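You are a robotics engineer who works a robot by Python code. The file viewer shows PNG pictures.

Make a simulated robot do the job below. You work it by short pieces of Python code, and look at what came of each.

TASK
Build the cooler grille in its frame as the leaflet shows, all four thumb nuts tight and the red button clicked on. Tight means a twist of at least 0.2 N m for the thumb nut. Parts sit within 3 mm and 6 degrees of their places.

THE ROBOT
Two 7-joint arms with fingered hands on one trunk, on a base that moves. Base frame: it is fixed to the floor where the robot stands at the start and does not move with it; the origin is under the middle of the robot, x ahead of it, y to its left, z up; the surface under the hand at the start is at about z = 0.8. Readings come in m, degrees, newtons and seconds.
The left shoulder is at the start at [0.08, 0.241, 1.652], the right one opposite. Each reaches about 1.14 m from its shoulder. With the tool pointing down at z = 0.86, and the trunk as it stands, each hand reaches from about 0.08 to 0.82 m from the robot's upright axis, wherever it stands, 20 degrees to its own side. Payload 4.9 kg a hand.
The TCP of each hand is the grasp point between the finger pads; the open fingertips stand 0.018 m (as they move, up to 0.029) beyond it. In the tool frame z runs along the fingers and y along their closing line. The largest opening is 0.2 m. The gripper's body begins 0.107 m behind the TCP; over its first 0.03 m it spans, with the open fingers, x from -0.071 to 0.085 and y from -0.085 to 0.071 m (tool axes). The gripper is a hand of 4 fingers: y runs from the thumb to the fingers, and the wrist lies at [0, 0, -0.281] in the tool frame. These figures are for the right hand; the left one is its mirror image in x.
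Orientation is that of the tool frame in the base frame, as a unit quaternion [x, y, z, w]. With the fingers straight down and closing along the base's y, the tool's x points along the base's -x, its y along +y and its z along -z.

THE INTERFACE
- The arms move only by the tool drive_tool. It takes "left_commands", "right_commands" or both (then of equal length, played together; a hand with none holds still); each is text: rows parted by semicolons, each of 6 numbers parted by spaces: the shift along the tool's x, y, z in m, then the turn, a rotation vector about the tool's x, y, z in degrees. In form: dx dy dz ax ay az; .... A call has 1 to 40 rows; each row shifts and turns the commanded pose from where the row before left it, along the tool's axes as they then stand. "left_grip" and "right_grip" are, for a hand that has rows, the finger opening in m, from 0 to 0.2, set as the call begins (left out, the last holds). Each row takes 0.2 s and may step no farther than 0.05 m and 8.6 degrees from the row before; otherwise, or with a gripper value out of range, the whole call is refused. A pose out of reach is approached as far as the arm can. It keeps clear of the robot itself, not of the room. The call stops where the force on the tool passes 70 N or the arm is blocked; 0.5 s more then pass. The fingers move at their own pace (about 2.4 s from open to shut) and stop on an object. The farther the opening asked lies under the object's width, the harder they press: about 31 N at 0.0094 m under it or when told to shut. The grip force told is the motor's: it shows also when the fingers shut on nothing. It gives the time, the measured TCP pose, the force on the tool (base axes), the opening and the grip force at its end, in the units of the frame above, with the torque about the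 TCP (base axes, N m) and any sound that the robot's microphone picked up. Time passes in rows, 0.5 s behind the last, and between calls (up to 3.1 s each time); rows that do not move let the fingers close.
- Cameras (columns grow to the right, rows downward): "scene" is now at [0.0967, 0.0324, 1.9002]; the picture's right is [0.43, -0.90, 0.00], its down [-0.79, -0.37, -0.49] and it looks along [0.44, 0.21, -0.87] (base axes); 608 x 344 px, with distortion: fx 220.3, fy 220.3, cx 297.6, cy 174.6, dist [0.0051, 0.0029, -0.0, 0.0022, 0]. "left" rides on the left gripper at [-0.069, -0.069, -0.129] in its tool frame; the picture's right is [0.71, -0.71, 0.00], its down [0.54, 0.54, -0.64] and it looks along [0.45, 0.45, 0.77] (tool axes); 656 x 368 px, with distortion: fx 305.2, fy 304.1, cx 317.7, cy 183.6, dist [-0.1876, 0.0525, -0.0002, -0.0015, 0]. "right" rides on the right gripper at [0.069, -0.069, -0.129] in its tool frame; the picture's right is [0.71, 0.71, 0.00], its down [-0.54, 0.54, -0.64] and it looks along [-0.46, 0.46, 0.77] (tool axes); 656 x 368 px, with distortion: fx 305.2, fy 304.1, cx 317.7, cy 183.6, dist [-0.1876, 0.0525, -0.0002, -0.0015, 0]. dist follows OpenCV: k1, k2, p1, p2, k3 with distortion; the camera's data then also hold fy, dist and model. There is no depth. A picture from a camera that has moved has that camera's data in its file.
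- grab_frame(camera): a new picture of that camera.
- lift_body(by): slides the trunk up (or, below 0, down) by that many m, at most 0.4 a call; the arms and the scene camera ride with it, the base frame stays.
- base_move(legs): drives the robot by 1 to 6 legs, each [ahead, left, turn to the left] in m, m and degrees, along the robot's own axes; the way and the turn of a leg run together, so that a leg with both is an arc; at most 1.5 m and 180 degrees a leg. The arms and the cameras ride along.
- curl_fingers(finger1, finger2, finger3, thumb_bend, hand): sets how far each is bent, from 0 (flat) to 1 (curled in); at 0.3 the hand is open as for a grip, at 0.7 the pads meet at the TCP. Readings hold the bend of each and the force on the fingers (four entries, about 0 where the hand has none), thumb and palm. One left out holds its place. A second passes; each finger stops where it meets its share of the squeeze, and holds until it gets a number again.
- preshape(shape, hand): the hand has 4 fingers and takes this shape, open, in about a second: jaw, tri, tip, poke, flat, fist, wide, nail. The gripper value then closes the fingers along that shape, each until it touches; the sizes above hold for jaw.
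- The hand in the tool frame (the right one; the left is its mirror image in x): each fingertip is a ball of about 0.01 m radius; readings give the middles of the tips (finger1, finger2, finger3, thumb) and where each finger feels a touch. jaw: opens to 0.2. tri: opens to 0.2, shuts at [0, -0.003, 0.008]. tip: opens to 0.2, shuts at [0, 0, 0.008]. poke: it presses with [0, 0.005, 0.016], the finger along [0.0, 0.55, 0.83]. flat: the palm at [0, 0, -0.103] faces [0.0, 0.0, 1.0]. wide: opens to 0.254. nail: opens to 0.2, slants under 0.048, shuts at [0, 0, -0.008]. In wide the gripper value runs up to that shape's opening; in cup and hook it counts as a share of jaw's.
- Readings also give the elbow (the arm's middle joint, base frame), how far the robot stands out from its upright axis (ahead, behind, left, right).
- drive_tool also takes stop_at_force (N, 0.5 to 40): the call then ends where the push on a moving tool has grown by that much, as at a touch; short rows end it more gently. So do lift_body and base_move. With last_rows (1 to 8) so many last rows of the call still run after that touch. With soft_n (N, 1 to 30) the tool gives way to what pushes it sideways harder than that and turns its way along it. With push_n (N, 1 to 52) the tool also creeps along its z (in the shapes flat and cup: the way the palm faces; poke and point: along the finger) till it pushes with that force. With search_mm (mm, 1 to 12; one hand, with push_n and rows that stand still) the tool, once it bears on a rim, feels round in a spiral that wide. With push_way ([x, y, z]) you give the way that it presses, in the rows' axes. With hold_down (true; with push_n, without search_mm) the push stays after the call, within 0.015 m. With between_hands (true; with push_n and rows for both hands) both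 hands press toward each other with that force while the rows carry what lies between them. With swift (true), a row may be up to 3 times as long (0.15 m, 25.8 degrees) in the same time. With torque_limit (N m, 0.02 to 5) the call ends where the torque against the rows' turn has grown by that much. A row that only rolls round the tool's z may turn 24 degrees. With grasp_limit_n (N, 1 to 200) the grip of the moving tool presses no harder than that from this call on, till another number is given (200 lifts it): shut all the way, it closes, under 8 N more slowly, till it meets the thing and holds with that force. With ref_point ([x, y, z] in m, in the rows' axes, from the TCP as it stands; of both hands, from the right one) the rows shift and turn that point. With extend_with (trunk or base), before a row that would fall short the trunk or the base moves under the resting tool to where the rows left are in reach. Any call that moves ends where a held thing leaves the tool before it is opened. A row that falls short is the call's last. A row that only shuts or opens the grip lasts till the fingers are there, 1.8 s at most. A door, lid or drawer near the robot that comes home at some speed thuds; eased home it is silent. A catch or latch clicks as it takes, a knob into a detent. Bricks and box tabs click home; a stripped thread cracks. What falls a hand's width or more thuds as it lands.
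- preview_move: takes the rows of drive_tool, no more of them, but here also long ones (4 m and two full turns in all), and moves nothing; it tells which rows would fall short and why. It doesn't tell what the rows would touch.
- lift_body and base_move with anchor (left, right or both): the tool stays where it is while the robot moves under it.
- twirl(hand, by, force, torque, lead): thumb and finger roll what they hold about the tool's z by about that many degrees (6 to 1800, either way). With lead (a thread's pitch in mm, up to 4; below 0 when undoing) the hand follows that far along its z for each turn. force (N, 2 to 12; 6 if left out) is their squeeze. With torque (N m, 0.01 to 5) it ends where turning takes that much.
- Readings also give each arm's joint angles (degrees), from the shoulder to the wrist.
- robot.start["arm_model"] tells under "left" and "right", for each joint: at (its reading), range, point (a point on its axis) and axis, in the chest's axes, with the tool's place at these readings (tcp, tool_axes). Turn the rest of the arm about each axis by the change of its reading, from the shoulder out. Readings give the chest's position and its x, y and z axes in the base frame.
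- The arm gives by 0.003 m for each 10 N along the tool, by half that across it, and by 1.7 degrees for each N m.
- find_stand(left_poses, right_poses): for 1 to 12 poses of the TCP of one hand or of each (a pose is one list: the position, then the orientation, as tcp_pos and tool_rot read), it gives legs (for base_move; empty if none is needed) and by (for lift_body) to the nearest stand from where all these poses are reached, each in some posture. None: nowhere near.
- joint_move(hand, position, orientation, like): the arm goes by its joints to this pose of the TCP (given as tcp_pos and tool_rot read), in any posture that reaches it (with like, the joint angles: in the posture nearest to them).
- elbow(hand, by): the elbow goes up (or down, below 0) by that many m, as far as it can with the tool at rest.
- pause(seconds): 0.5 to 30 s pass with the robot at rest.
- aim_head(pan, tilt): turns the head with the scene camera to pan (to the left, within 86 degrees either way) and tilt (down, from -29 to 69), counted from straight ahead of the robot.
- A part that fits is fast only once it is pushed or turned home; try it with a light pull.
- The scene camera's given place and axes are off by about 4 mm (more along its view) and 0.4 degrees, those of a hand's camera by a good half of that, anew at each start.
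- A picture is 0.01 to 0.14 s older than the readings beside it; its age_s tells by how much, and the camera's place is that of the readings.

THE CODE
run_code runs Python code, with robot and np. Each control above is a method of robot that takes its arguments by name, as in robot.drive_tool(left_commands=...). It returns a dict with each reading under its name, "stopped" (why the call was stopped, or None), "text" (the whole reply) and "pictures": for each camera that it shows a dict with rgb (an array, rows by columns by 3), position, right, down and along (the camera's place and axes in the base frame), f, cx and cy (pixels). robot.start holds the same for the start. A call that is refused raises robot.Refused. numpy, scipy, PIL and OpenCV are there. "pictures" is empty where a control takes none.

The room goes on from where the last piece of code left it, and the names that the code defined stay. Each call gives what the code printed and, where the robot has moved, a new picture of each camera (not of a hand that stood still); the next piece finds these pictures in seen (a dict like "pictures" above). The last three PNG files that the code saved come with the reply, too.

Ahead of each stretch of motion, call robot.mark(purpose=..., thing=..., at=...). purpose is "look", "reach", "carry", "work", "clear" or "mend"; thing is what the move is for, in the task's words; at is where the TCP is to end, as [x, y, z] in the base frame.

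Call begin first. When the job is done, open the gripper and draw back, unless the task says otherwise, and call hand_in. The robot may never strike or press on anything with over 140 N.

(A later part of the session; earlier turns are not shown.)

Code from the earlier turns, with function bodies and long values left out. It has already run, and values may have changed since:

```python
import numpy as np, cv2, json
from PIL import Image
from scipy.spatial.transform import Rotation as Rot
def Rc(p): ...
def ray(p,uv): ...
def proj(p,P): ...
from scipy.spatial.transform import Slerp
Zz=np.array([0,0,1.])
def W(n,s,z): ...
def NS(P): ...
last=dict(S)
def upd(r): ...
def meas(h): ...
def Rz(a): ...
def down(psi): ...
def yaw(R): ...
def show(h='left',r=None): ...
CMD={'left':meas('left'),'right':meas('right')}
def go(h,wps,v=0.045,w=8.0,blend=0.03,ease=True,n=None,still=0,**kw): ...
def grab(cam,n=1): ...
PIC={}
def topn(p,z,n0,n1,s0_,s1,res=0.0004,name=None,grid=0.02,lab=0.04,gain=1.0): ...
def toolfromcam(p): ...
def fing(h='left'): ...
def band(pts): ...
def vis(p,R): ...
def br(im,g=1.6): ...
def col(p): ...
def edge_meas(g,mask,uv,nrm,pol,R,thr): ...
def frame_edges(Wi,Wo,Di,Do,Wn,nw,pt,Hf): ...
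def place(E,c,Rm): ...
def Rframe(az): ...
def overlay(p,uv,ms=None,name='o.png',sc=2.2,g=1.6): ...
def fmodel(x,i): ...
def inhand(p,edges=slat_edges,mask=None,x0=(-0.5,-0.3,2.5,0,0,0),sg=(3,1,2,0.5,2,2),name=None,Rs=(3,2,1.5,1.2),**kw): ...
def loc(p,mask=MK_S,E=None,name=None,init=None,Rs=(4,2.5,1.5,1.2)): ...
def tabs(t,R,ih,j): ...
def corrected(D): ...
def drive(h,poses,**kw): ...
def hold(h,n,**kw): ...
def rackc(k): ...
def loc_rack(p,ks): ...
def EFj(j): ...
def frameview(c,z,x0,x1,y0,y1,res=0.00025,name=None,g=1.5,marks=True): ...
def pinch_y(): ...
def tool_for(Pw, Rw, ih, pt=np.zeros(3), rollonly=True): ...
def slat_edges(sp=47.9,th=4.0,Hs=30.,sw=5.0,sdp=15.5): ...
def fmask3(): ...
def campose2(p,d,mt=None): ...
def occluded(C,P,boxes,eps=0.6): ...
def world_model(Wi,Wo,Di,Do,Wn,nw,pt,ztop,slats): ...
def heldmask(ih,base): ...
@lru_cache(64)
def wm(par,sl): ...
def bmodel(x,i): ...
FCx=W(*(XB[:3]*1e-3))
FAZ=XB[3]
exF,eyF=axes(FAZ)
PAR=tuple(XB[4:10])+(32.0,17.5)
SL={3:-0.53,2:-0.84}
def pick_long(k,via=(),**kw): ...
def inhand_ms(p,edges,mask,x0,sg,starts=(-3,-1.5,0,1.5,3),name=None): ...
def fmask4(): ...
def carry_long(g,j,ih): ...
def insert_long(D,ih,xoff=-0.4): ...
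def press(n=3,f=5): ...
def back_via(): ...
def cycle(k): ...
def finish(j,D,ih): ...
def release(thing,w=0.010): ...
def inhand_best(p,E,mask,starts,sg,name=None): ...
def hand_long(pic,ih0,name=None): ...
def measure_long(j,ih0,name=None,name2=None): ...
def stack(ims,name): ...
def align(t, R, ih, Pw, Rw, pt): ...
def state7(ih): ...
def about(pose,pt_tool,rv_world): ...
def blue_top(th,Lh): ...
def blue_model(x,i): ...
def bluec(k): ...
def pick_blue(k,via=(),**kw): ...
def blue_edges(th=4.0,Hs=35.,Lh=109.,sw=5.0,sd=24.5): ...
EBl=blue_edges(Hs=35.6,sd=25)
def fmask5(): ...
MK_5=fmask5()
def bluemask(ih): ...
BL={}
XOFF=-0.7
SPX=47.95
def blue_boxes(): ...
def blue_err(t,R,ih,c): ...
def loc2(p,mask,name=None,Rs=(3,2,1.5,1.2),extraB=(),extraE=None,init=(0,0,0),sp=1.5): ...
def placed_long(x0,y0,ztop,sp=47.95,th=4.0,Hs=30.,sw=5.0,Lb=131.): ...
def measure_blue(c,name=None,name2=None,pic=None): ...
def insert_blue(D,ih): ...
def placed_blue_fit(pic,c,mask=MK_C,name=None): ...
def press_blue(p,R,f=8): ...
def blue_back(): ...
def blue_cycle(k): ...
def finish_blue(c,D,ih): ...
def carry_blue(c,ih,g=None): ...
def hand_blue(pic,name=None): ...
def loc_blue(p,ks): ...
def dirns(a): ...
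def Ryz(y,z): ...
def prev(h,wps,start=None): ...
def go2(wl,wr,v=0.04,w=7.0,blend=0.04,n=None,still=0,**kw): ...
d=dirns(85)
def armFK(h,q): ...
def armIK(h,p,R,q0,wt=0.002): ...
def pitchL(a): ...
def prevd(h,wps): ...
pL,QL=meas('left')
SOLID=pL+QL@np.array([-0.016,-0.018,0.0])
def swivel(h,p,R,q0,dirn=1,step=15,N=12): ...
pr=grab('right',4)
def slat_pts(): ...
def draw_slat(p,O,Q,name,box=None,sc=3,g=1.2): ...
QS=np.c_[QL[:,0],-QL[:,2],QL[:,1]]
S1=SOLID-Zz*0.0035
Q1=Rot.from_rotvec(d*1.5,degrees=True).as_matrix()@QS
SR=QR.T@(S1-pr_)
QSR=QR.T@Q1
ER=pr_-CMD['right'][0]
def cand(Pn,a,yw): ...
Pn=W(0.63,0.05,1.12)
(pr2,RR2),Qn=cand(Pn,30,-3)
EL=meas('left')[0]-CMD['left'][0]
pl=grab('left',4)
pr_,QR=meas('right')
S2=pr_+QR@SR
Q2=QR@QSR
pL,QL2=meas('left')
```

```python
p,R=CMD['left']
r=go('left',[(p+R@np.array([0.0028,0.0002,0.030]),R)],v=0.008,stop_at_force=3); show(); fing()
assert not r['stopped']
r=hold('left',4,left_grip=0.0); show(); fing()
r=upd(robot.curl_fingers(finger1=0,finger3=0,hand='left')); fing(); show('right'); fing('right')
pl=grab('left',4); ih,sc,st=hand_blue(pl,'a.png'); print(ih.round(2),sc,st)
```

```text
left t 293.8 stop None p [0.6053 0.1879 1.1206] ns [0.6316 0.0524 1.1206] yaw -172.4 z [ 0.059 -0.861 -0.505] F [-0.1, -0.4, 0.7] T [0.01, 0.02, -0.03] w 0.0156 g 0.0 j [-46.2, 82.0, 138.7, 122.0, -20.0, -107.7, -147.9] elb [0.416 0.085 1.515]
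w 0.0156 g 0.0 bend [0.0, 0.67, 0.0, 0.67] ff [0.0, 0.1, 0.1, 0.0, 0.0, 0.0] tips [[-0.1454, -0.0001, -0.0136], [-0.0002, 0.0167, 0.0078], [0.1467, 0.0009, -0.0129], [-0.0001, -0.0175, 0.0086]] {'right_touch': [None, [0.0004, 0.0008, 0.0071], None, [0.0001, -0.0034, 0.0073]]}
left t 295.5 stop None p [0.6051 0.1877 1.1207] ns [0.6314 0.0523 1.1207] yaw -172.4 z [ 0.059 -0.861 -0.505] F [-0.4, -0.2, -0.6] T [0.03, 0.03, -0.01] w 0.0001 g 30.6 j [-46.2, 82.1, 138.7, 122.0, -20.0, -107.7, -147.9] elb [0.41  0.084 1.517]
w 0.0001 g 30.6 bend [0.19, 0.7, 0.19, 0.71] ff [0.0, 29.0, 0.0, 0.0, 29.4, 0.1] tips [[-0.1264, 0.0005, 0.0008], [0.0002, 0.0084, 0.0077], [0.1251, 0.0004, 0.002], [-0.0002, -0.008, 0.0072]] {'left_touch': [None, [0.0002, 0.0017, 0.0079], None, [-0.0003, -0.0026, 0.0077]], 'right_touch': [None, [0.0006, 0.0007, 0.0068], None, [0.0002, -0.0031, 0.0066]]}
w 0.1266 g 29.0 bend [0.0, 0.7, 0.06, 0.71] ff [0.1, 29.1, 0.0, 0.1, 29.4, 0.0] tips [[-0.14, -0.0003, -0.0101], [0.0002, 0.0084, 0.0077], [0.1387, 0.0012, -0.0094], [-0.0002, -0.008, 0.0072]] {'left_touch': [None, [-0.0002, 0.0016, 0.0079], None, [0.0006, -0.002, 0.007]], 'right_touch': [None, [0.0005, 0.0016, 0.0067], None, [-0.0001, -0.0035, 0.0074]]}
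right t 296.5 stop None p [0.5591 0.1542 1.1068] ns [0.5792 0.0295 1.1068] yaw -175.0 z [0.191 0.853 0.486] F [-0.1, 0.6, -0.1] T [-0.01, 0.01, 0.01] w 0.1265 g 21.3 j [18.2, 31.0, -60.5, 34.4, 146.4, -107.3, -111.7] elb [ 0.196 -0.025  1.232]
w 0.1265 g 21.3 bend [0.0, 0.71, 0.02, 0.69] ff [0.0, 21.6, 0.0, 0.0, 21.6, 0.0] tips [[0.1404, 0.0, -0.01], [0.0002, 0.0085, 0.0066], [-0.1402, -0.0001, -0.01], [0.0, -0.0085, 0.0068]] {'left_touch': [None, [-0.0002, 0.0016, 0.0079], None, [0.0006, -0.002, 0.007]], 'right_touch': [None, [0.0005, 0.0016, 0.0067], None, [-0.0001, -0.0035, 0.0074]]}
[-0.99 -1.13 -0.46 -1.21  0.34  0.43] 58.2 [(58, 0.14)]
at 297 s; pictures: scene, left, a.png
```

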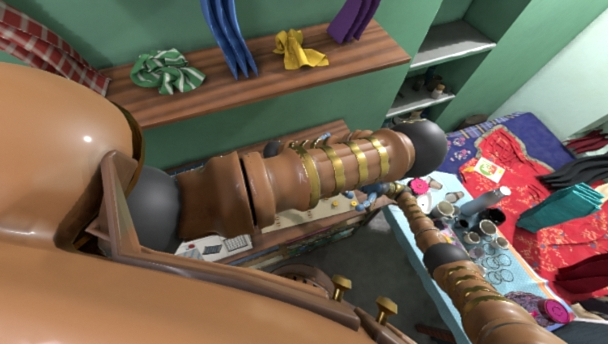

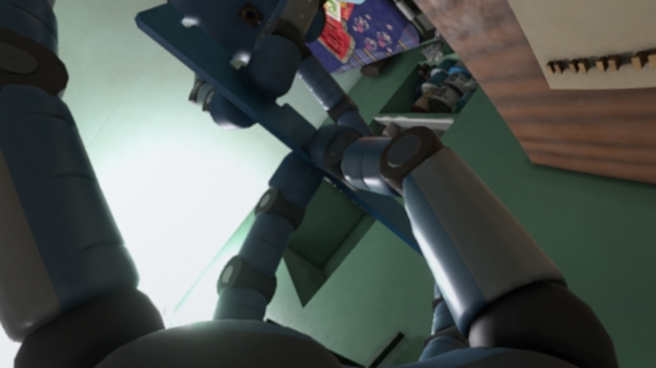

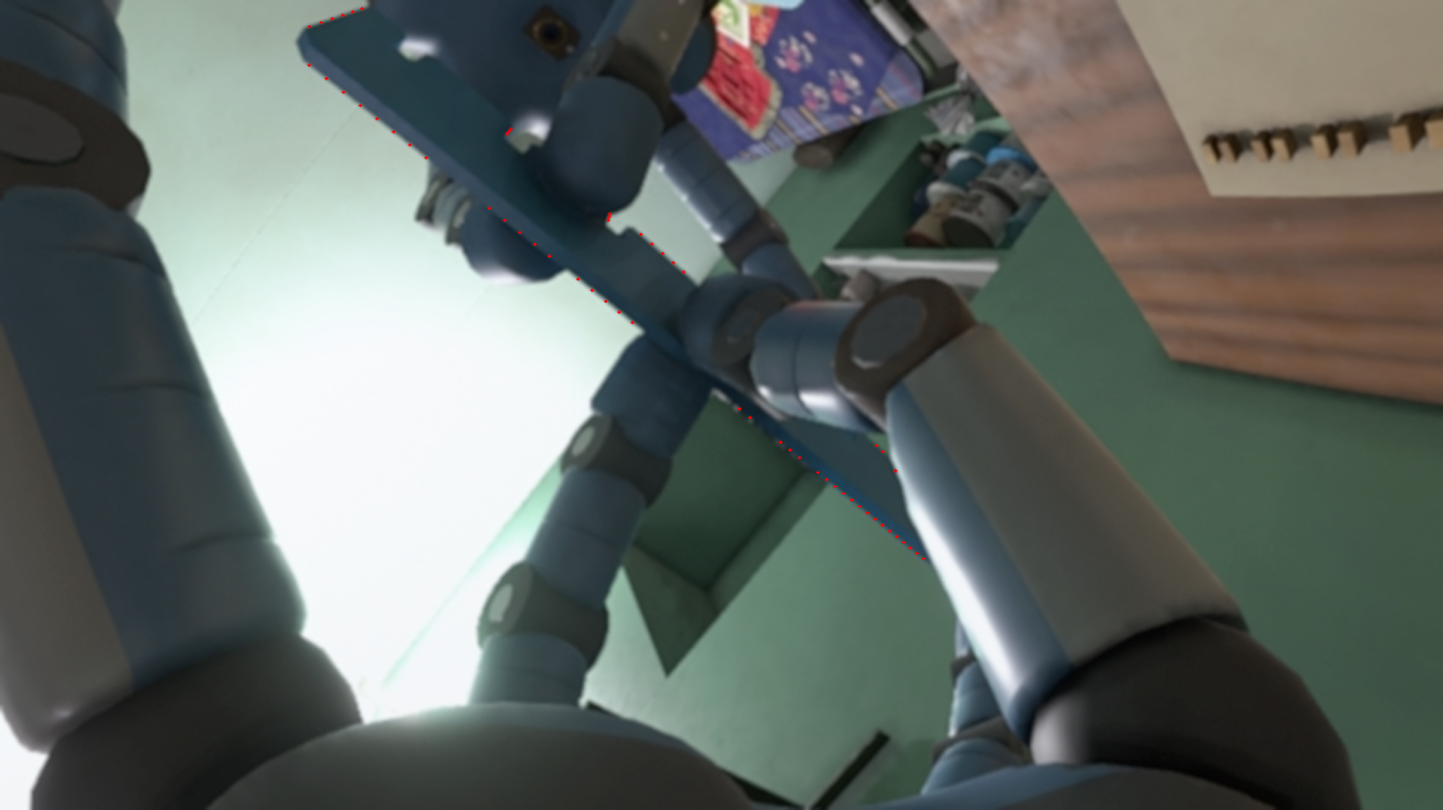

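```python
park=W(0.206,-0.142,1.105); Rpark=down(-68)
robot.mark(purpose='clear',thing='blue cross slat 5 (right hand lets go)',at=list(park))
p,R=CMD['right']
r=hold('right',2,right_grip=0.024,grasp_limit_n=200); fing('right')
assert max(last['right_finger forces'])<1
Rf_=down(FAZ-180); pl_,Rl_=CMD['left']
robot.mark(purpose='carry',thing='blue cross slat 5',at=list(FCx-exF*0.096+Zz*0.03))
r=go2([(pl_-Rl_[:,2]*0.05,Rl_),(W(0.70,0.22,1.03),pitchL(20)),(W(0.79,0.34,0.93),Rf_)],[(p-R[:,2]*0.04,R),(W(0.42,-0.10,1.10),Rot.from_matrix(R).as_matrix()@Rot.from_rotvec([45,0,0],degrees=True).as_matrix()),(park,Rpark)],v=0.04,w=7.5) if False else None
Rm_=Slerp([0,1],Rot.from_matrix([R,Rpark]))(0.45).as_matrix()
print(prevd('right',[(p-R[:,2]*0.04,R),(W(0.42,-0.10,1.11),Rm_),(park,Rpark)]),prevd('left',[(pl_-Rl_[:,2]*0.05,Rl_),(W(0.70,0.22,1.03),pitchL(20)),(W(0.79,0.34,0.93),Rf_)]))
r=go2([(pl_-Rl_[:,2]*0.05,Rl_),(W(0.70,0.22,1.03),pitchL(20)),(W(0.79,0.34,0.93),Rf_)],[(p-R[:,2]*0.04,R),(W(0.42,-0.10,1.11),Rm_),(park,Rpark)],v=0.04,w=7.5)
show(); fing(); show('right')
```

```text
w 0.0246 g 0.1 bend [0.0, 0.65, 0.0, 0.65] ff [0.0, 0.1, 0.0, 0.1, 0.0, 0.0] tips [[0.1458, 0.0003, -0.0139], [-0.0006, 0.0217, 0.0084], [-0.1456, -0.0001, -0.0123], [0.0004, -0.0227, 0.0072]] {'left_touch': [None, [0.0001, 0.0021, 0.0082], None, [0.0002, -0.0015, 0.0073]]}
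(19, 'every row is in reach') (12, 'every row is in reach')
left t 303.7 stop None p [0.6967 0.5009 0.9308] ns [0.7886 0.3382 0.9308] yaw -166.0 z [ 0.002 -0.002 -1.   ] F [-1.0, 0.6, -0.2] T [-0.01, -0.01, -0.03] w 0.1267 g 29.1 j [-40.9, 60.4, 123.0, 106.2, -49.9, -71.5, -124.1] elb [0.459 0.146 1.367]
w 0.1267 g 29.1 bend [0.0, 0.7, 0.03, 0.71] ff [0.1, 29.6, 0.0, 0.1, 29.6, 0.0] tips [[-0.14, -0.0003, -0.0101], [0.0002, 0.0084, 0.0077], [0.1399, -0.0002, -0.0097], [-0.0002, -0.008, 0.0072]] {'left_touch': [None, [0.0, 0.0025, 0.0076], None, [0.0005, -0.0018, 0.0071]]}
right t 303.7 stop None p [ 0.2333 -0.0932  1.1039] ns [ 0.2076 -0.1415  1.1039] yaw -68.0 z [-0.003  0.002 -1.   ] F [-0.2, 0.2, 0.1] T [-0.02, -0.01, -0.01] w 0.0247 g 0.0 j [92.1, 62.9, -113.9, 133.2, 54.4, -92.9, -8.8] elb [-0.208 -0.111  1.391]
at 304 s; pictures: scene, right, left
```

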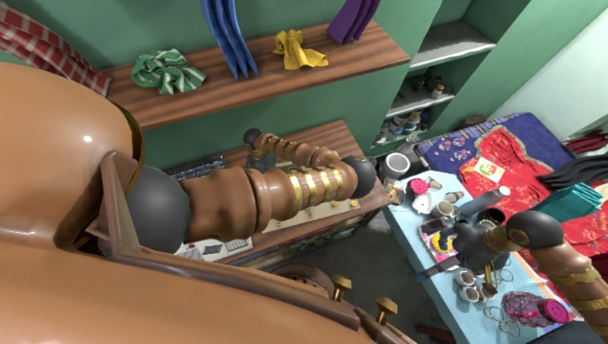

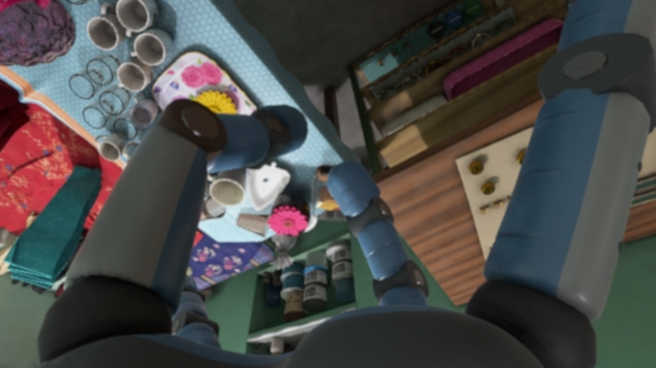

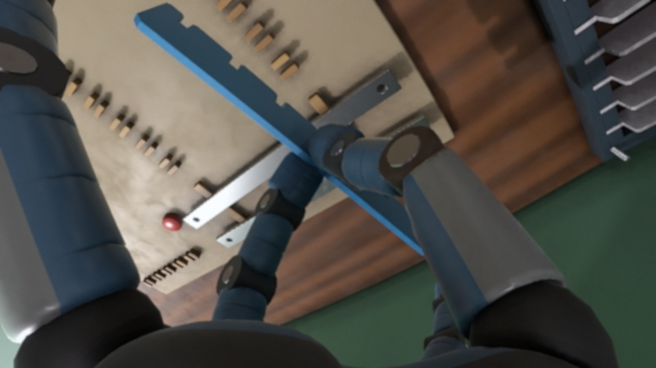

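```python
PIC['bar2']=grab('left',3)
r=upd(robot.elbow(hand='left',by=-0.19)); show(); print(r['text'].split('\n')[-1])
e=NS(np.array(last['left_elbow']))
if e[2]<1.24:
    ih,sc,st=hand_blue(PIC['bar2']); print(ih.round(2),sc,st)
    c=-2
    tg,Rf=tool_for(FCx+exF*((c*SPX+XOFF)*1e-3+0.0024)-eyF*0.001+Zz*0.025,down(FAZ-180),ih,np.array([0,0,0.0356]))
    r=go('left',[(W(0.89,0.44,0.912),Rf),(tg-exF*0.02+Zz*0.02,Rf),(tg,Rf)],v=0.04,blend=0.03); show(); fing()
    t,R,ih,D=measure_blue(-2,'a.png','b.png')
```

```text
left t 306.3 stop None p [0.6968 0.5013 0.9305] ns [0.7888 0.3386 0.9305] yaw -166.0 z [-0.001  0.006 -1.   ] F [-1.5, 0.2, 0.1] T [0.0, 0.01, -0.05] w 0.1267 g 29.8 j [-71.2, 17.7, 107.1, 106.0, -17.4, -100.0, -83.0] elb [0.378 0.395 1.18 ]
head pan, tilt: [25.3, 60.4]
[-1.3  -1.13 -1.03 -0.57  0.64  0.19] 77.3 [(77, 0.09)]
left t 308.8 stop None p [0.7722 0.7657 0.8878] ns [0.9196 0.5804 0.8878] yaw -166.2 z [-0.005  0.007 -1.   ] F [-0.6, 0.3, -1.2] T [0.0, -0.02, 0.0] w 0.1267 g 29.5 j [-4.0, 20.7, 74.7, 86.4, -20.4, -91.9, -113.5] elb [0.538 0.423 1.199]
w 0.1267 g 29.5 bend [0.0, 0.71, 0.03, 0.71] ff [0.1, 29.5, 0.0, 0.1, 29.5, 0.0] tips [[-0.14, -0.0003, -0.0101], [0.0, 0.0086, 0.0069], [0.1399, -0.0002, -0.0097], [-0.0002, -0.008, 0.0072]] {'left_touch': [None, [0.0002, 0.0021, 0.007], None, [0.0003, -0.0023, 0.0067]]}
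in hand [-0.5  -1.68 -2.19  0.25  0.02  0.31] 57.3 [(78, 0.32)]
frame fit [ 1.02 -2.5   0.6  -0.15  0.1  -0.01] [-0.2  0.7  0.3  0.2 -0.4  0.1  0.1] [0.  0.  0.1 0.1 0.2 0.1 0.1] [(304, 0.29)] true-cmd [ 0.9 -0.8  2.9]
[[2.78, 0.55, 38.01], [1.54, 0.54, 37.39]] lean 0.8
at 309 s; pictures: scene, left, a.png, b.png
```

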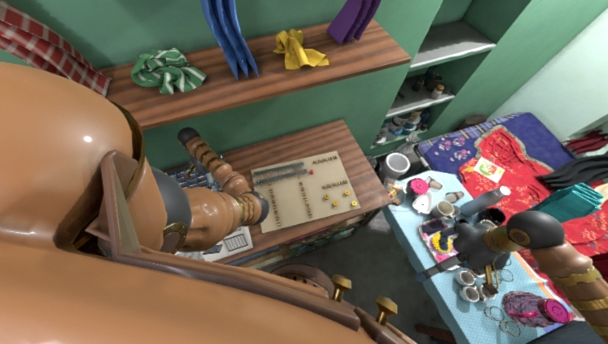

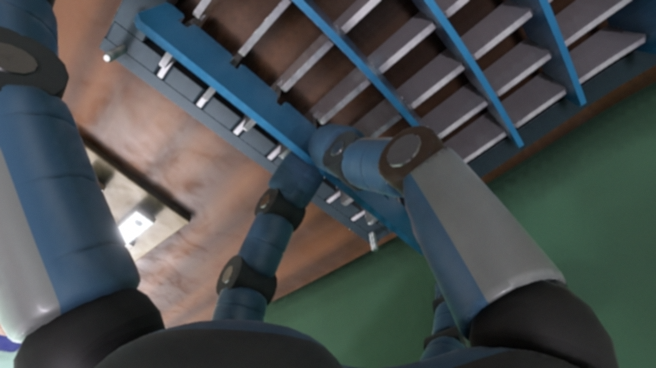

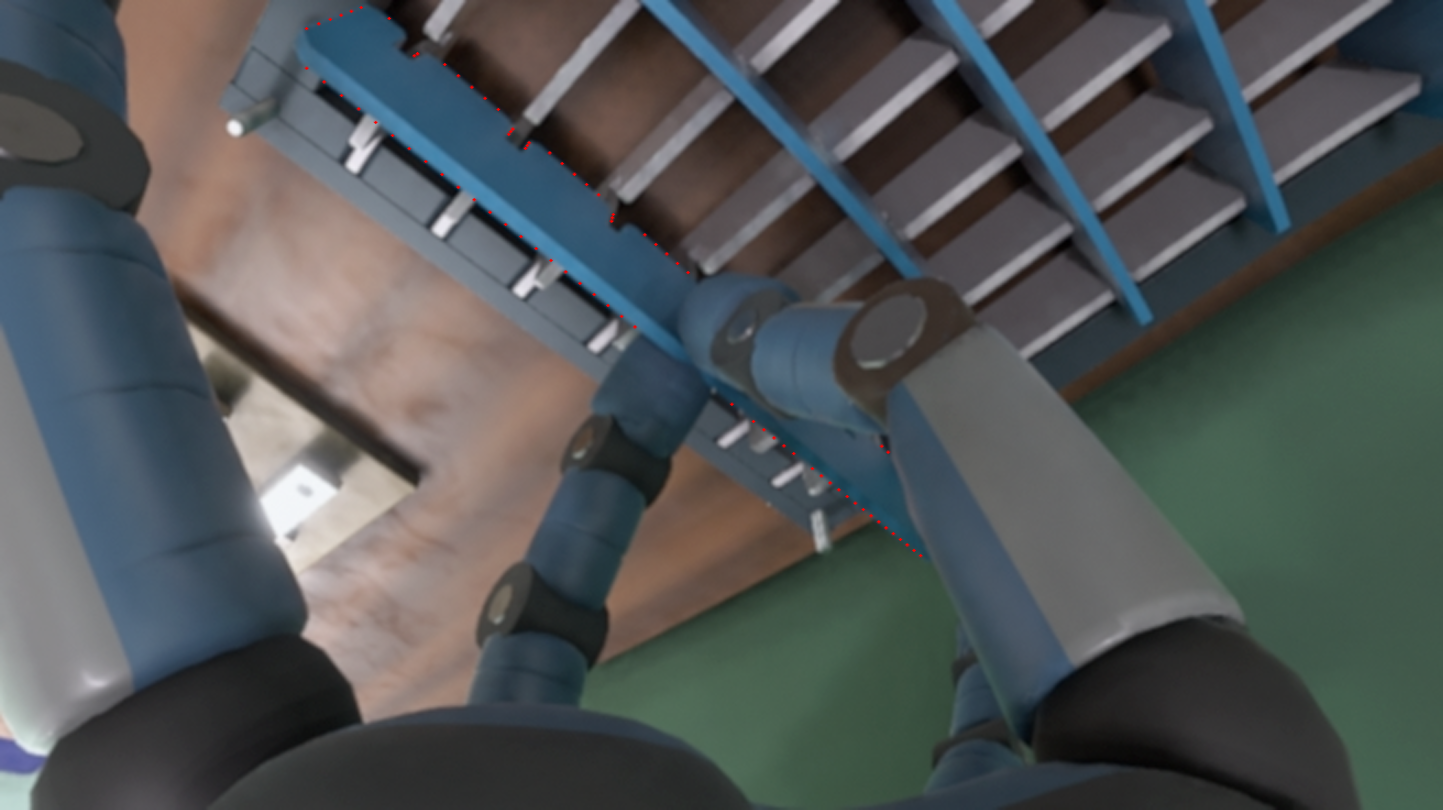

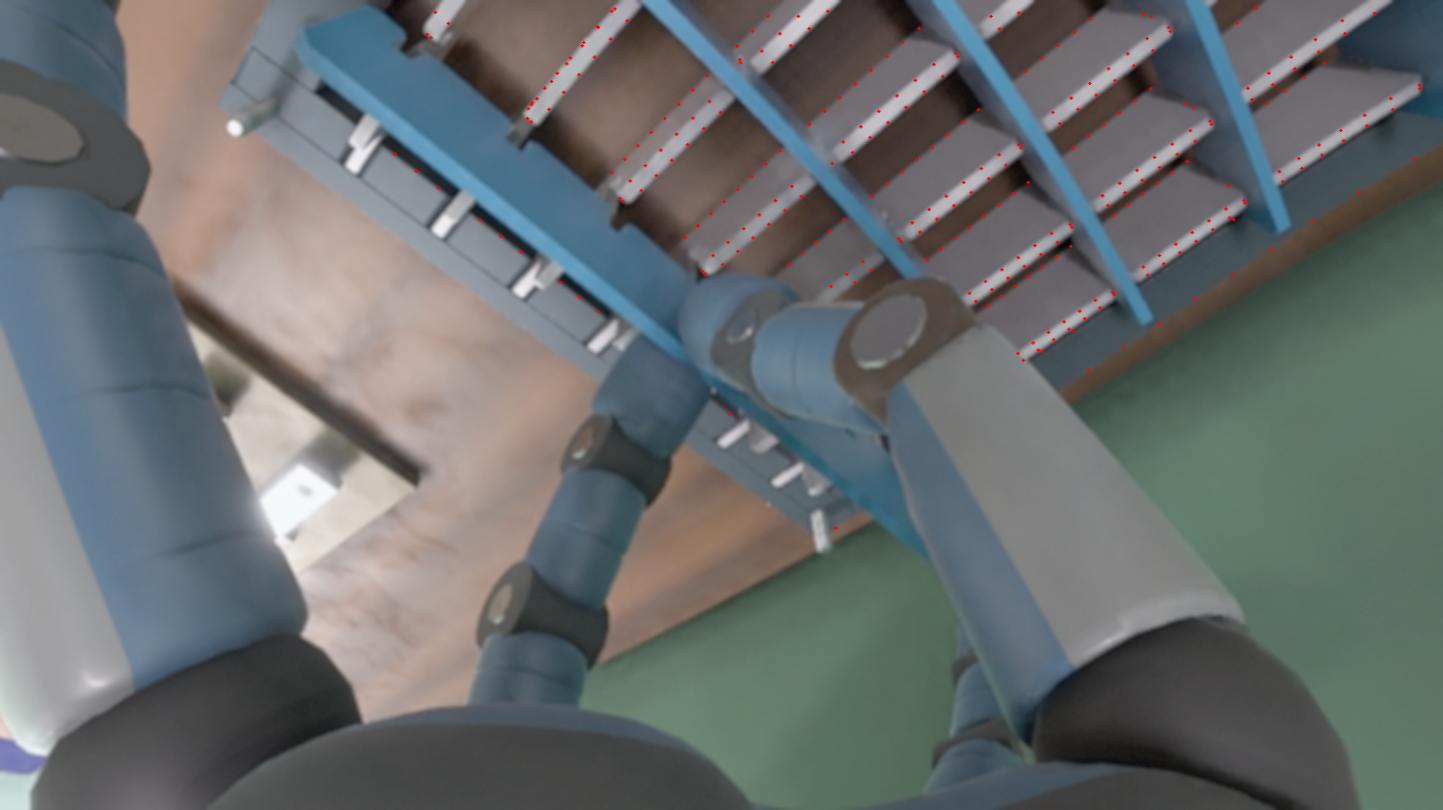

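```python
pic=grab('left',4)
ih0,sc,st=hand_blue(PIC['bar2'])
ih1,sc,st=inhand_best(pic,EBl,MK_5,[ih0],(0.7,0.4,0.7,0.5,0.3,0.3),'a.png'); print(ih0.round(2),ih1.round(2),sc,st)
(t,R),x,sd,st=loc2(pic,bluemask(ih0),None,extraB=blue_boxes(),init=(1.0,-2.8,0)); print(x.round(2),st)
for ih in (ih0,ih1):
    D,lean=blue_err(t,R,ih,-2); D[:,0]-=np.mean([SL[j] for j in sorted(SL)]+x[6:13])-XOFF; D[:,1]-=0.5*x[13:].mean(); print(D.round(2).tolist(),lean)
pL,QL2=np.array(pic['position']),None
p_,Q_=meas('left'); draw_slat(pic,p_+Q_@ih0[:3]*1e-3,Q_@Rot.from_rotvec(ih0[3:6],degrees=True).as_matrix(),'b.png',(120,0,440,270),4)
```

```text
[-1.3  -1.13 -1.03 -0.57  0.64  0.19] [-0.72 -1.71 -2.26  0.24  0.37  0.14] 56.7 [(79, 0.3)]
[ 1.01 -2.51  0.62 -0.16  0.09 -0.03 -0.17  0.67  0.31  0.16 -0.4   0.07  0.02  0.03  0.02  0.15  0.12  0.15  0.12  0.11] [(309, 0.28)]
[[1.72, -0.01, 35.81], [0.8, -0.02, 37.28]] -0.03946264544432899
[[2.56, 0.46, 37.5], [1.82, 0.46, 38.08]] 0.77077021443289
at 309 s; pictures: a.png, b.png
```

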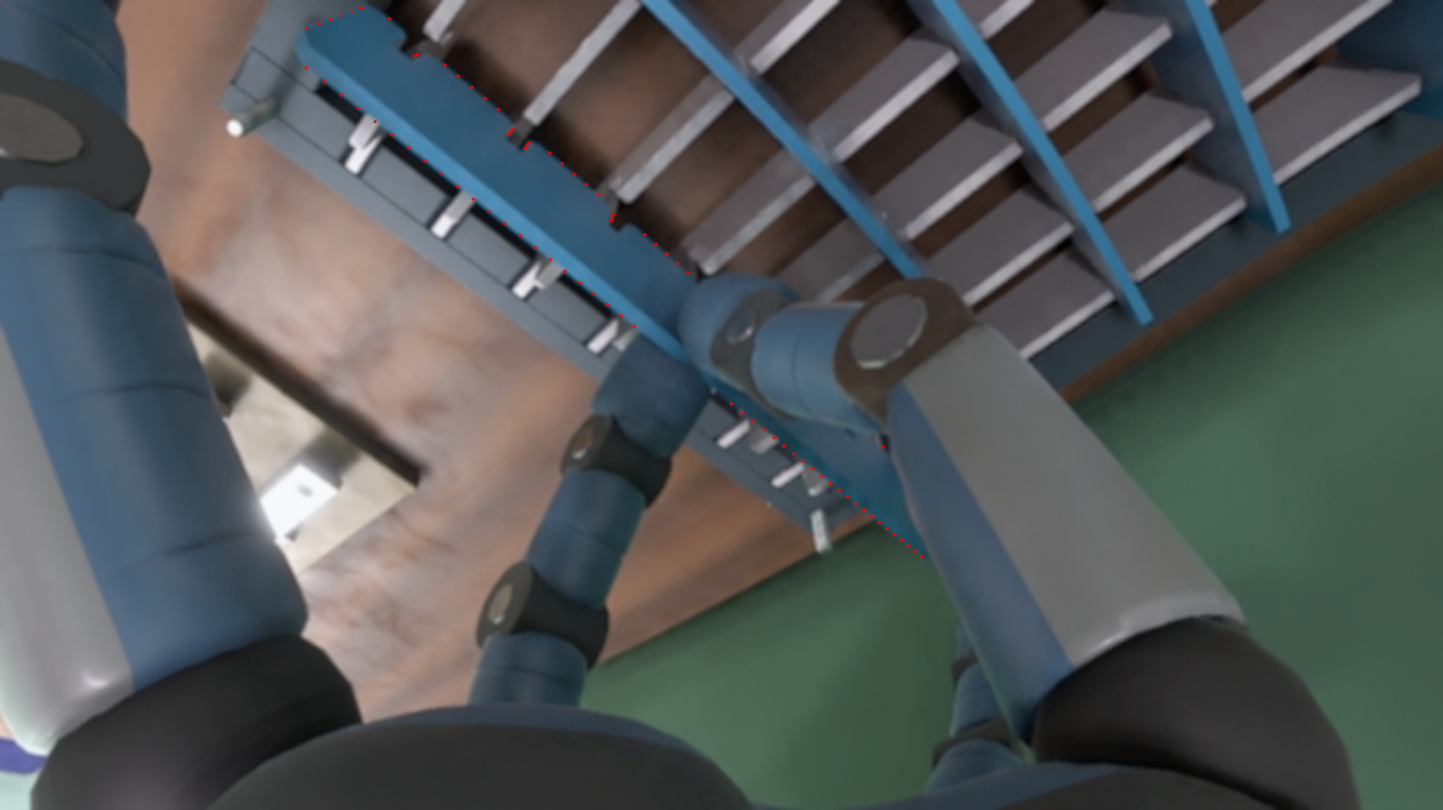

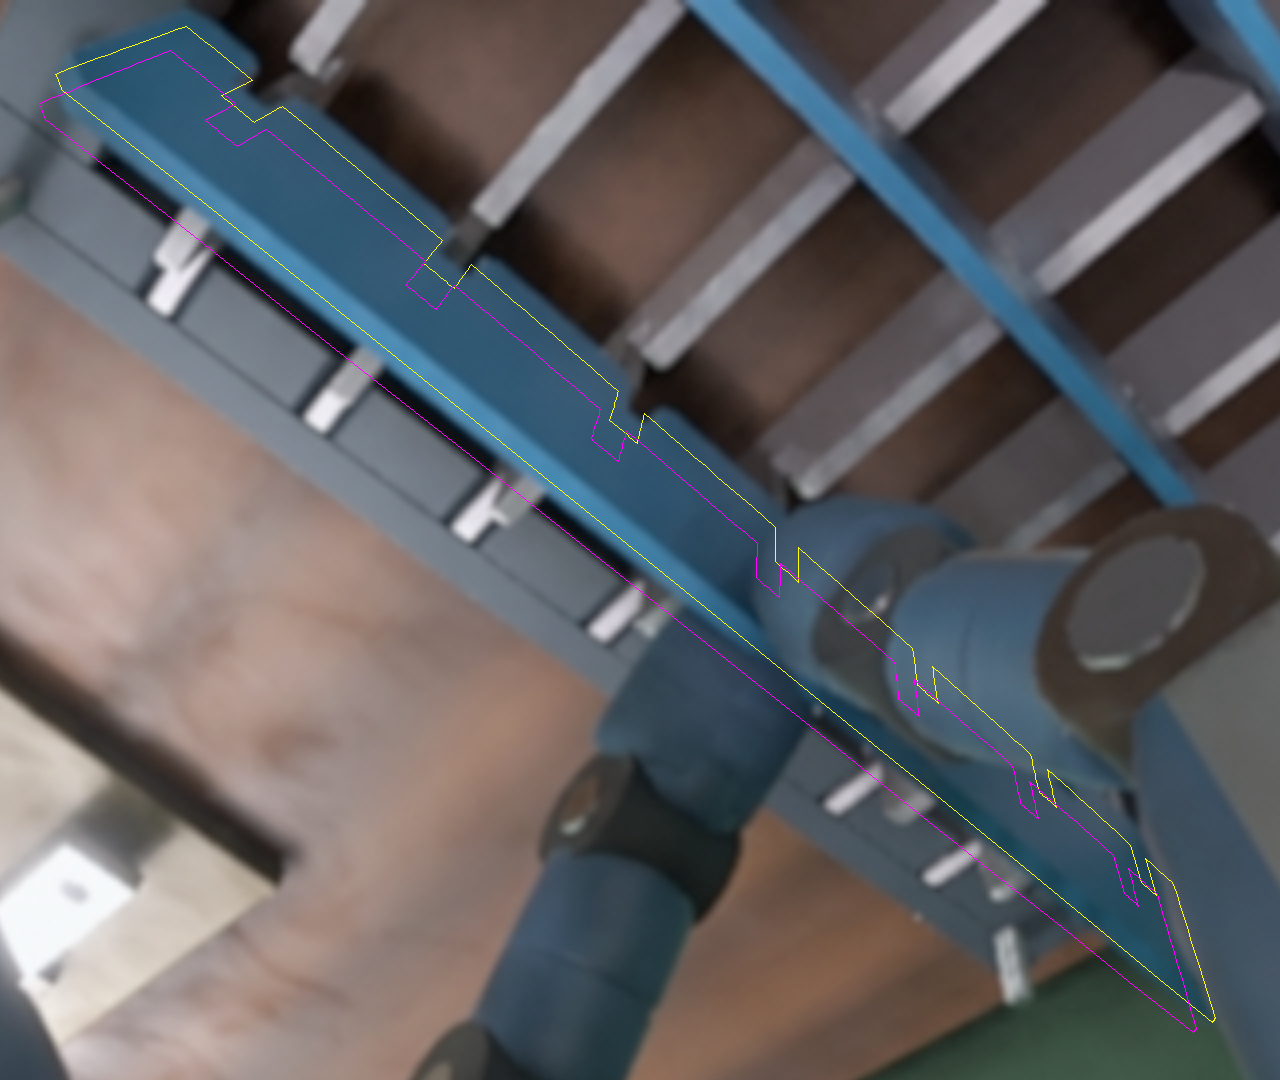

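```python
ih=0.65*ih0+0.35*ih1
D,lean=blue_err(t,R,ih,-2); D[:,0]-=np.mean([SL[j] for j in sorted(SL)]+x[6:13])-XOFF; D[:,1]-=0.5*x[13:].mean(); print(D.round(2).tolist(),lean)
robot.mark(purpose='carry',thing='blue cross slat 5',at=list(CMD['left'][0]-Zz*0.027))
ok=finish_blue(-2,D,ih); print(ok,BL)
```

```text
[[2.02, 0.15, 36.4], [1.16, 0.15, 37.56]] 0.24415193153117531
left t 311.0 stop stopped in row 8 (left hand): the force on the tool changed by as much as was asked; the commanded pose now lies on the row's line, as far along as the tool got p [0.7725 0.764  0.8585] ns [0.9195 0.5787 0.8585] yaw -165.5 z [-0.007  0.011 -1.   ] F [-1.2, 1.8, -0.3] T [0.0, 0.0, -0.02] w 0.1267 g 31.1 j [-3.2, 20.3, 74.1, 82.3, -20.0, -88.1, -111.9] elb [0.536 0.423 1.194]
w 0.1267 g 31.1 bend [0.0, 0.71, 0.03, 0.7] ff [0.0, 30.3, 0.0, 0.0, 31.1, 0.0] tips [[-0.14, -0.0003, -0.0101], [0.0, 0.0086, 0.0069], [0.1399, -0.0002, -0.0097], [-0.0002, -0.008, 0.0072]] {'left_touch': [None, [-0.0004, 0.0019, 0.0075], None, [0.0003, -0.0018, 0.007]]}
left to go 9.5 mm; turned 0.26 0.24
w 0.0094 g 0.2 bend [0.0, 0.68, 0.0, 0.68] ff [0.0, 0.2, 0.0, 0.1, 0.0, 0.1] tips [[-0.1459, -0.0001, -0.013], [-0.0001, 0.0143, 0.0074], [0.1465, -0.0003, -0.0129], [0.0004, -0.0138, 0.0077]] {}
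[]
left t 315.2 stop stopped in row 5 (left hand): the force on the tool changed by as much as was asked; the commanded pose now lies on the row's line, as far along as the tool got p [0.7761 0.7498 0.8678] ns [0.92   0.564  0.8678] yaw -165.5 z [-0.005  0.011 -1.   ] F [-0.4, -0.6, 4.9] T [0.04, 0.02, 0.02] w 0.0093 g 0.0 j [-5.0, 19.8, 73.5, 83.7, -19.6, -89.5, -109.9] elb [0.534 0.42  1.192]
w 0.0093 g 0.0 bend [0.0, 0.68, 0.0, 0.68] ff [0.1, 0.0, 0.1, 0.1, 4.1, 0.0] tips [[-0.1458, -0.0003, -0.0122], [-0.0001, 0.0143, 0.0074], [0.1465, -0.0003, -0.0129], [0.0004, -0.0138, 0.008]] {'left_touch': [None, None, None, [0.0011, -0.0148, 0.019]]}
["stopped in row 5 (left hand): the force on the tool changed by as much as was asked; the commanded pose now lies on the row's line, as far along as the tool got"]
True {2: 95.2, 1: 47.25, 0: -0.7, -1: -48.650000000000006, -2: -96.60000000000001}
at 315 s; pictures: scene, left, b.png
```

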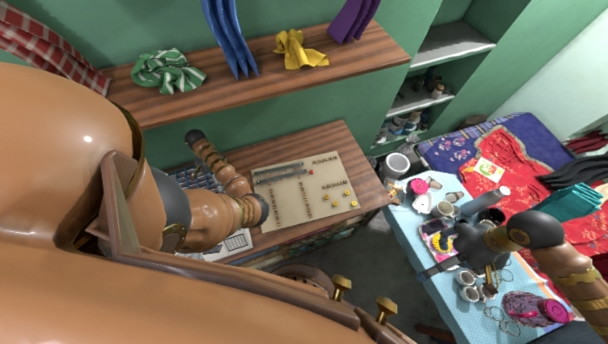

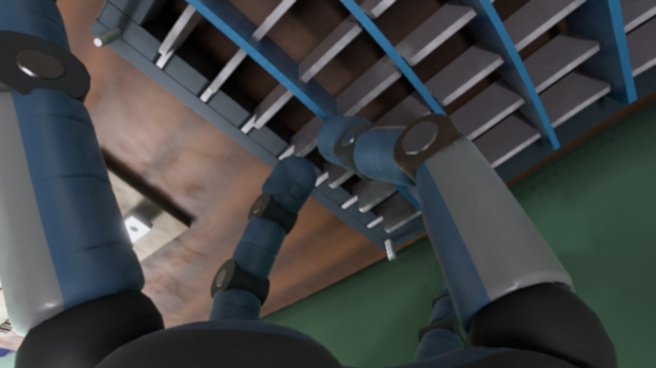

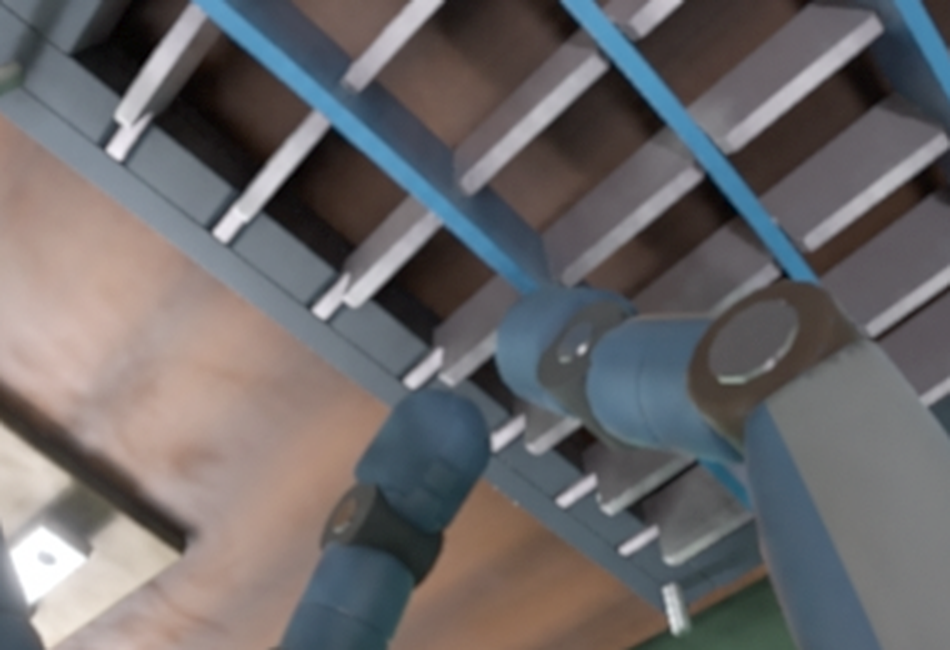

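```python
print(list(PIC.keys()))
PIC['b5']=grab('left',4)
ims=[topn(PIC[k],0.820,0.78,0.92,0.08,0.40,0.00025,None,grid=0.02) for k in ('bar1','bar2')]
Image.fromarray(np.vstack(ims)).save('a.png')
ims=[topn(PIC[k],0.820,0.78,0.92,0.08,0.40,0.00025,None,grid=0.02) for k in ('m1','m2')]
Image.fromarray(np.vstack(ims)).save('b.png')
```

```text
['leaf', 'sc1', 'm0', 'sc2', 'm1', 'sc3', 'm2', 'm3', 'm4', 'm5', 'h1', 'f1', 'f2', 'f3', 'f4', 'f5', 'f6', 'g1', 'g2', 'k1', 'b0', 'b1', 'bh', 'bar1', 'flat1', 'flat2', 'bar2']
at 315 s; pictures: a.png, b.png
```

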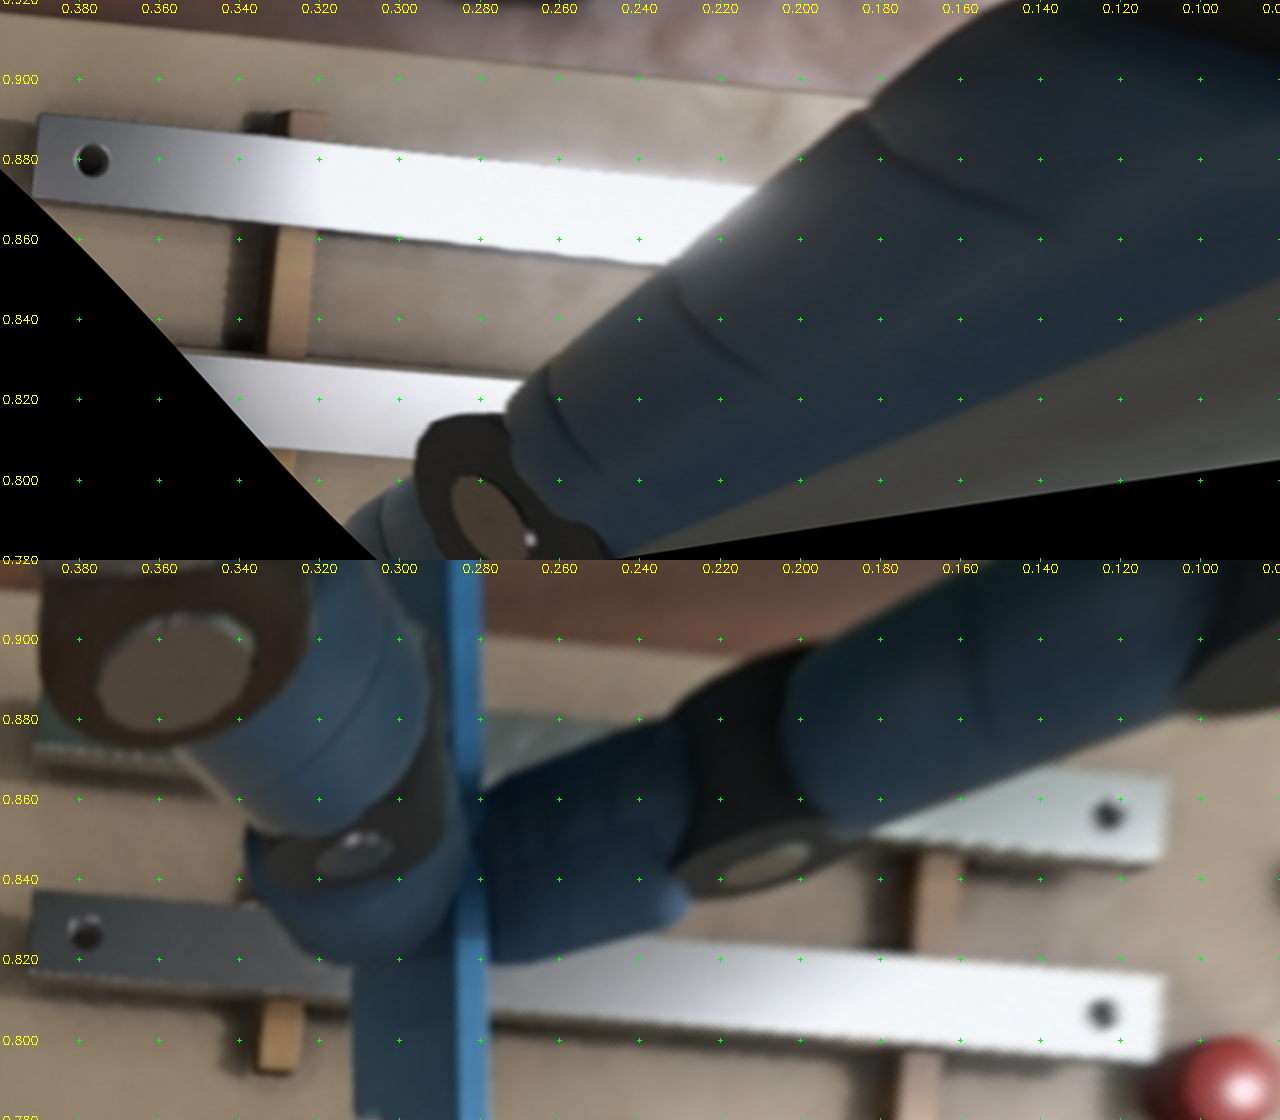

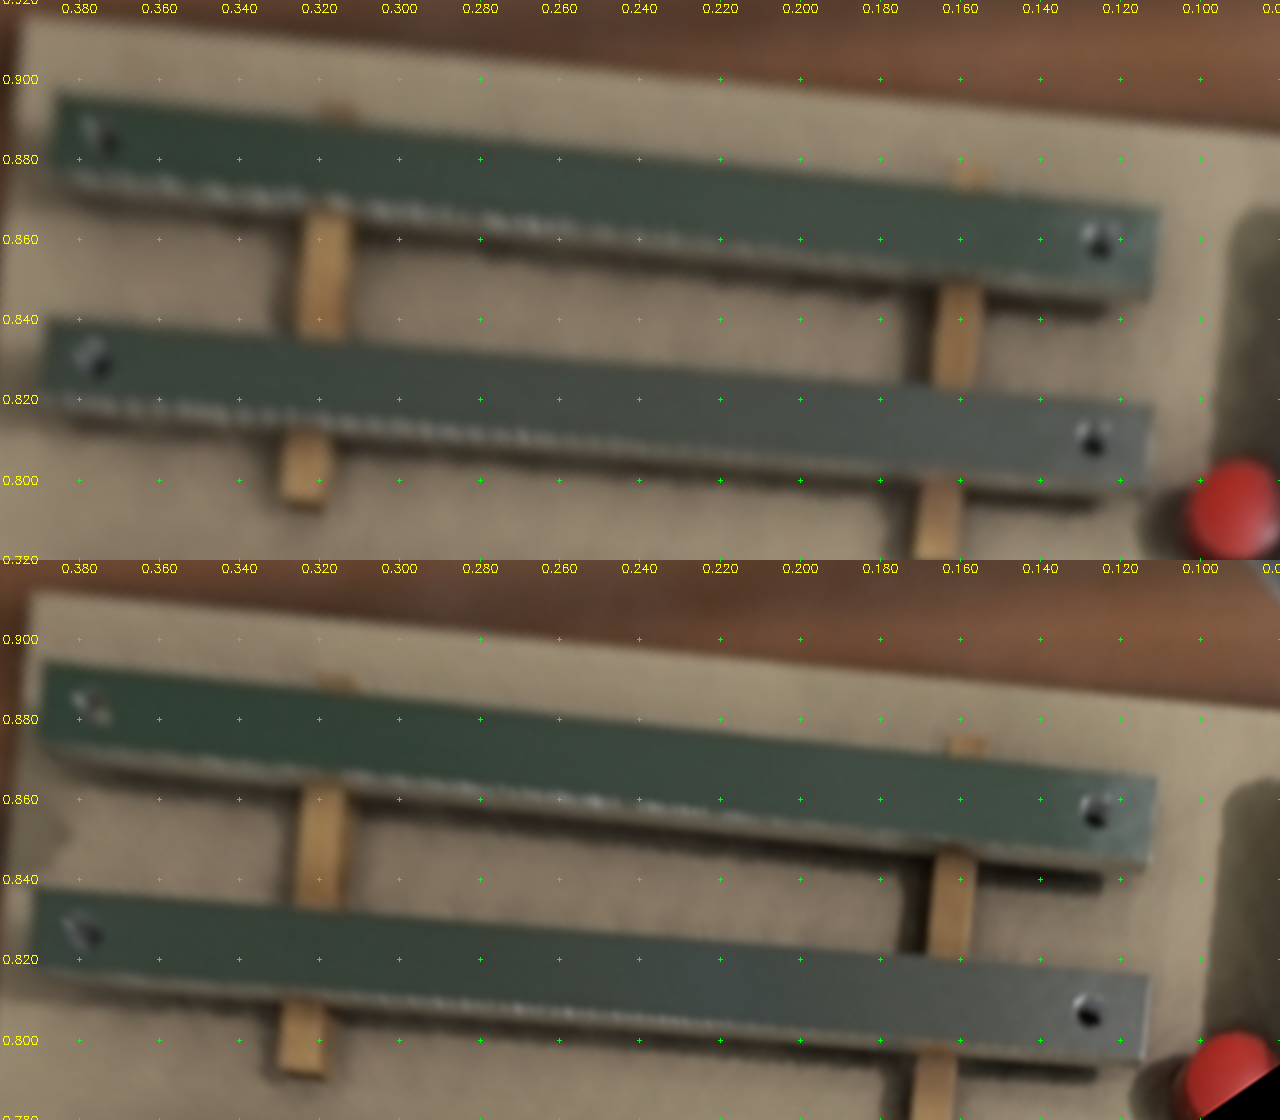

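```python
def tri_rays(L):
    A=np.zeros((3,3)); b=np.zeros(3)
    for o,v in L:
        v=v/np.linalg.norm(v); M=np.eye(3)-np.outer(v,v); A+=M; b+=M@o
    X=np.linalg.solve(A,b); return X,[round(1e3*np.linalg.norm(np.cross(X-o,v/np.linalg.norm(v))),1) for o,v in L]
def rr(k,n,s,z=0.82): o=np.array(PIC[k]['position']); return o,W(n,s,z)-o
def rp(k,u,v): return np.array(PIC[k]['position']),ray(PIC[k],(u,v))
HL={'BL':[rr('bar1',0.880,0.3768),rr('m1',0.8855,0.3745),rr('m2',0.884,0.377),rp('flat1',180.7,162.7),rp('flat2',182.8,172.2)],
    'FL':[rr('bar2',0.8265,0.3785),rr('m1',0.830,0.3765),rr('m2',0.8265,0.379),rp('flat1',105.2,106.2),rp('flat2',103.0,114.3)],
    'BR':[rr('bar2',0.856,0.123),rr('m1',0.8595,0.1255),rr('m2',0.8565,0.1265)],
    'FR':[rr('bar2',0.8065,0.1245),rr('m1',0.8105,0.127),rr('m2',0.807,0.128)]}
HP={}
for k,L in HL.items(): HP[k],e=tri_rays(L); print(k,NS(HP[k]).round(4),e)
print(np.linalg.norm(HP['BL']-HP['BR']),np.linalg.norm(HP['FL']-HP['FR']))
for k in PIC:
    p=PIC[k]
    if p['rgb'].shape[1]!=656: continue
    vis=[]
    for sx in (-1,1):
        for sy in (-1,1):
            P=FCx+exF*0.148*sx+eyF*0.124*sy+Zz*0.02; u=proj(p,P)
            if 5<u[0]<650 and 5<u[1]<360: vis.append((('L' if sx>0 else 'R')+('B' if sy>0 else 'F'),u.round(0).tolist(),round(np.linalg.norm(P-p['position']),2)))
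    if vis: print(k,round(yaw(toolfromcam(p)[1])),vis)
print(PAR)
```

```text
BL [0.8809 0.3752 0.8225] [np.float64(2.3), np.float64(3.1), np.float64(0.9), np.float64(1.4), np.float64(0.8)]
FL [0.8253 0.3774 0.8227] [np.float64(1.5), np.float64(3.6), np.float64(0.4), np.float64(1.5), np.float64(1.2)]
BR [0.8549 0.1269 0.8238] [np.float64(0.9), np.float64(1.8), np.float64(1.0)]
FR [0.806  0.1285 0.824 ] [np.float64(1.0), np.float64(2.0), np.float64(1.1)]
0.24967800392487666 0.2495863512584951
leaf -124 [('RF', [216.0, 185.0], np.float64(0.59)), ('RB', [247.0, 238.0], np.float64(0.8)), ('LF', [376.0, 182.0], np.float64(0.56)), ('LB', [363.0, 237.0], np.float64(0.78))]
m0 -51 [('RF', [237.0, 263.0], np.float64(0.69)), ('RB', [153.0, 279.0], np.float64(0.85)), ('LF', [291.0, 320.0], np.float64(0.92)), ('LB', [218.0, 329.0], np.float64(1.04))]
m1 -84 [('RF', [382.0, 200.0], np.float64(0.54)), ('RB', [300.0, 266.0], np.float64(0.68)), ('LF', [473.0, 257.0], np.float64(0.75)), ('LB', [393.0, 303.0], np.float64(0.85))]
m2 -83 [('RF', [462.0, 255.0], np.float64(0.42)), ('RB', [337.0, 325.0], np.float64(0.55)), ('LF', [544.0, 308.0], np.float64(0.68)), ('LB', [438.0, 355.0], np.float64(0.77))]
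m3 -83 [('RF', [476.0, 297.0], np.float64(0.39)), ('LF', [562.0, 341.0], np.float64(0.66))]
m4 -83 [('RF', [489.0, 325.0], np.float64(0.38))]
m5 -83 [('RF', [487.0, 326.0], np.float64(0.38))]
h1 -83 [('RF', [471.0, 280.0], np.float64(0.41)), ('RB', [338.0, 347.0], np.float64(0.54)), ('LF', [555.0, 328.0], np.float64(0.67))]
f1 -78 [('RF', [502.0, 122.0], np.float64(0.25)), ('RB', [285.0, 272.0], np.float64(0.34)), ('LF', [591.0, 268.0], np.float64(0.49)), ('LB', [433.0, 339.0], np.float64(0.54))]
f2 -76 [('RB', [260.0, 174.0], np.float64(0.23)), ('LB', [450.0, 304.0], np.float64(0.42))]
f3 -76 [('RB', [74.0, 6.0], np.float64(0.2)), ('LB', [413.0, 259.0], np.float64(0.29))]
f4 -76 [('RB', [25.0, 13.0], np.float64(0.18)), ('LB', [422.0, 287.0], np.float64(0.27))]
f5 -76 [('RB', [17.0, 17.0], np.float64(0.18)), ('LB', [422.0, 289.0], np.float64(0.27))]
f6 -77 [('RB', [268.0, 216.0], np.float64(0.26)), ('LF', [637.0, 228.0], np.float64(0.44)), ('LB', [443.0, 318.0], np.float64(0.46))]
g1 -76 [('RB', [51.0, 56.0], np.float64(0.22)), ('LB', [386.0, 280.0], np.float64(0.3))]
g2 -76 [('RB', [45.0, 84.0], np.float64(0.24)), ('LB', [357.0, 280.0], np.float64(0.31))]
k1 -105 [('RB', [246.0, 234.0], np.float64(0.35)), ('LF', [619.0, 111.0], np.float64(0.36)), ('LB', [471.0, 270.0], np.float64(0.45))]
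flat1 -166 [('RB', [537.0, 201.0], np.float64(0.23))]
flat2 -167 [('RB', [551.0, 207.0], np.float64(0.22))]
bar2 -166 [('RB', [625.0, 161.0], np.float64(0.41))]
b5 -165 [('RF', [100.0, 49.0], np.float64(0.19)), ('RB', [390.0, 260.0], np.float64(0.27))]
(np.float64(134.98986981167147), np.float64(158.52762096722125), np.float64(116.46373027536696), np.float64(138.42831250862955), np.float64(148.2263260944614), np.float64(4.276078558776738), 32.0, 17.5)
at 315 s; pictures: none, as the robot has not moved
```

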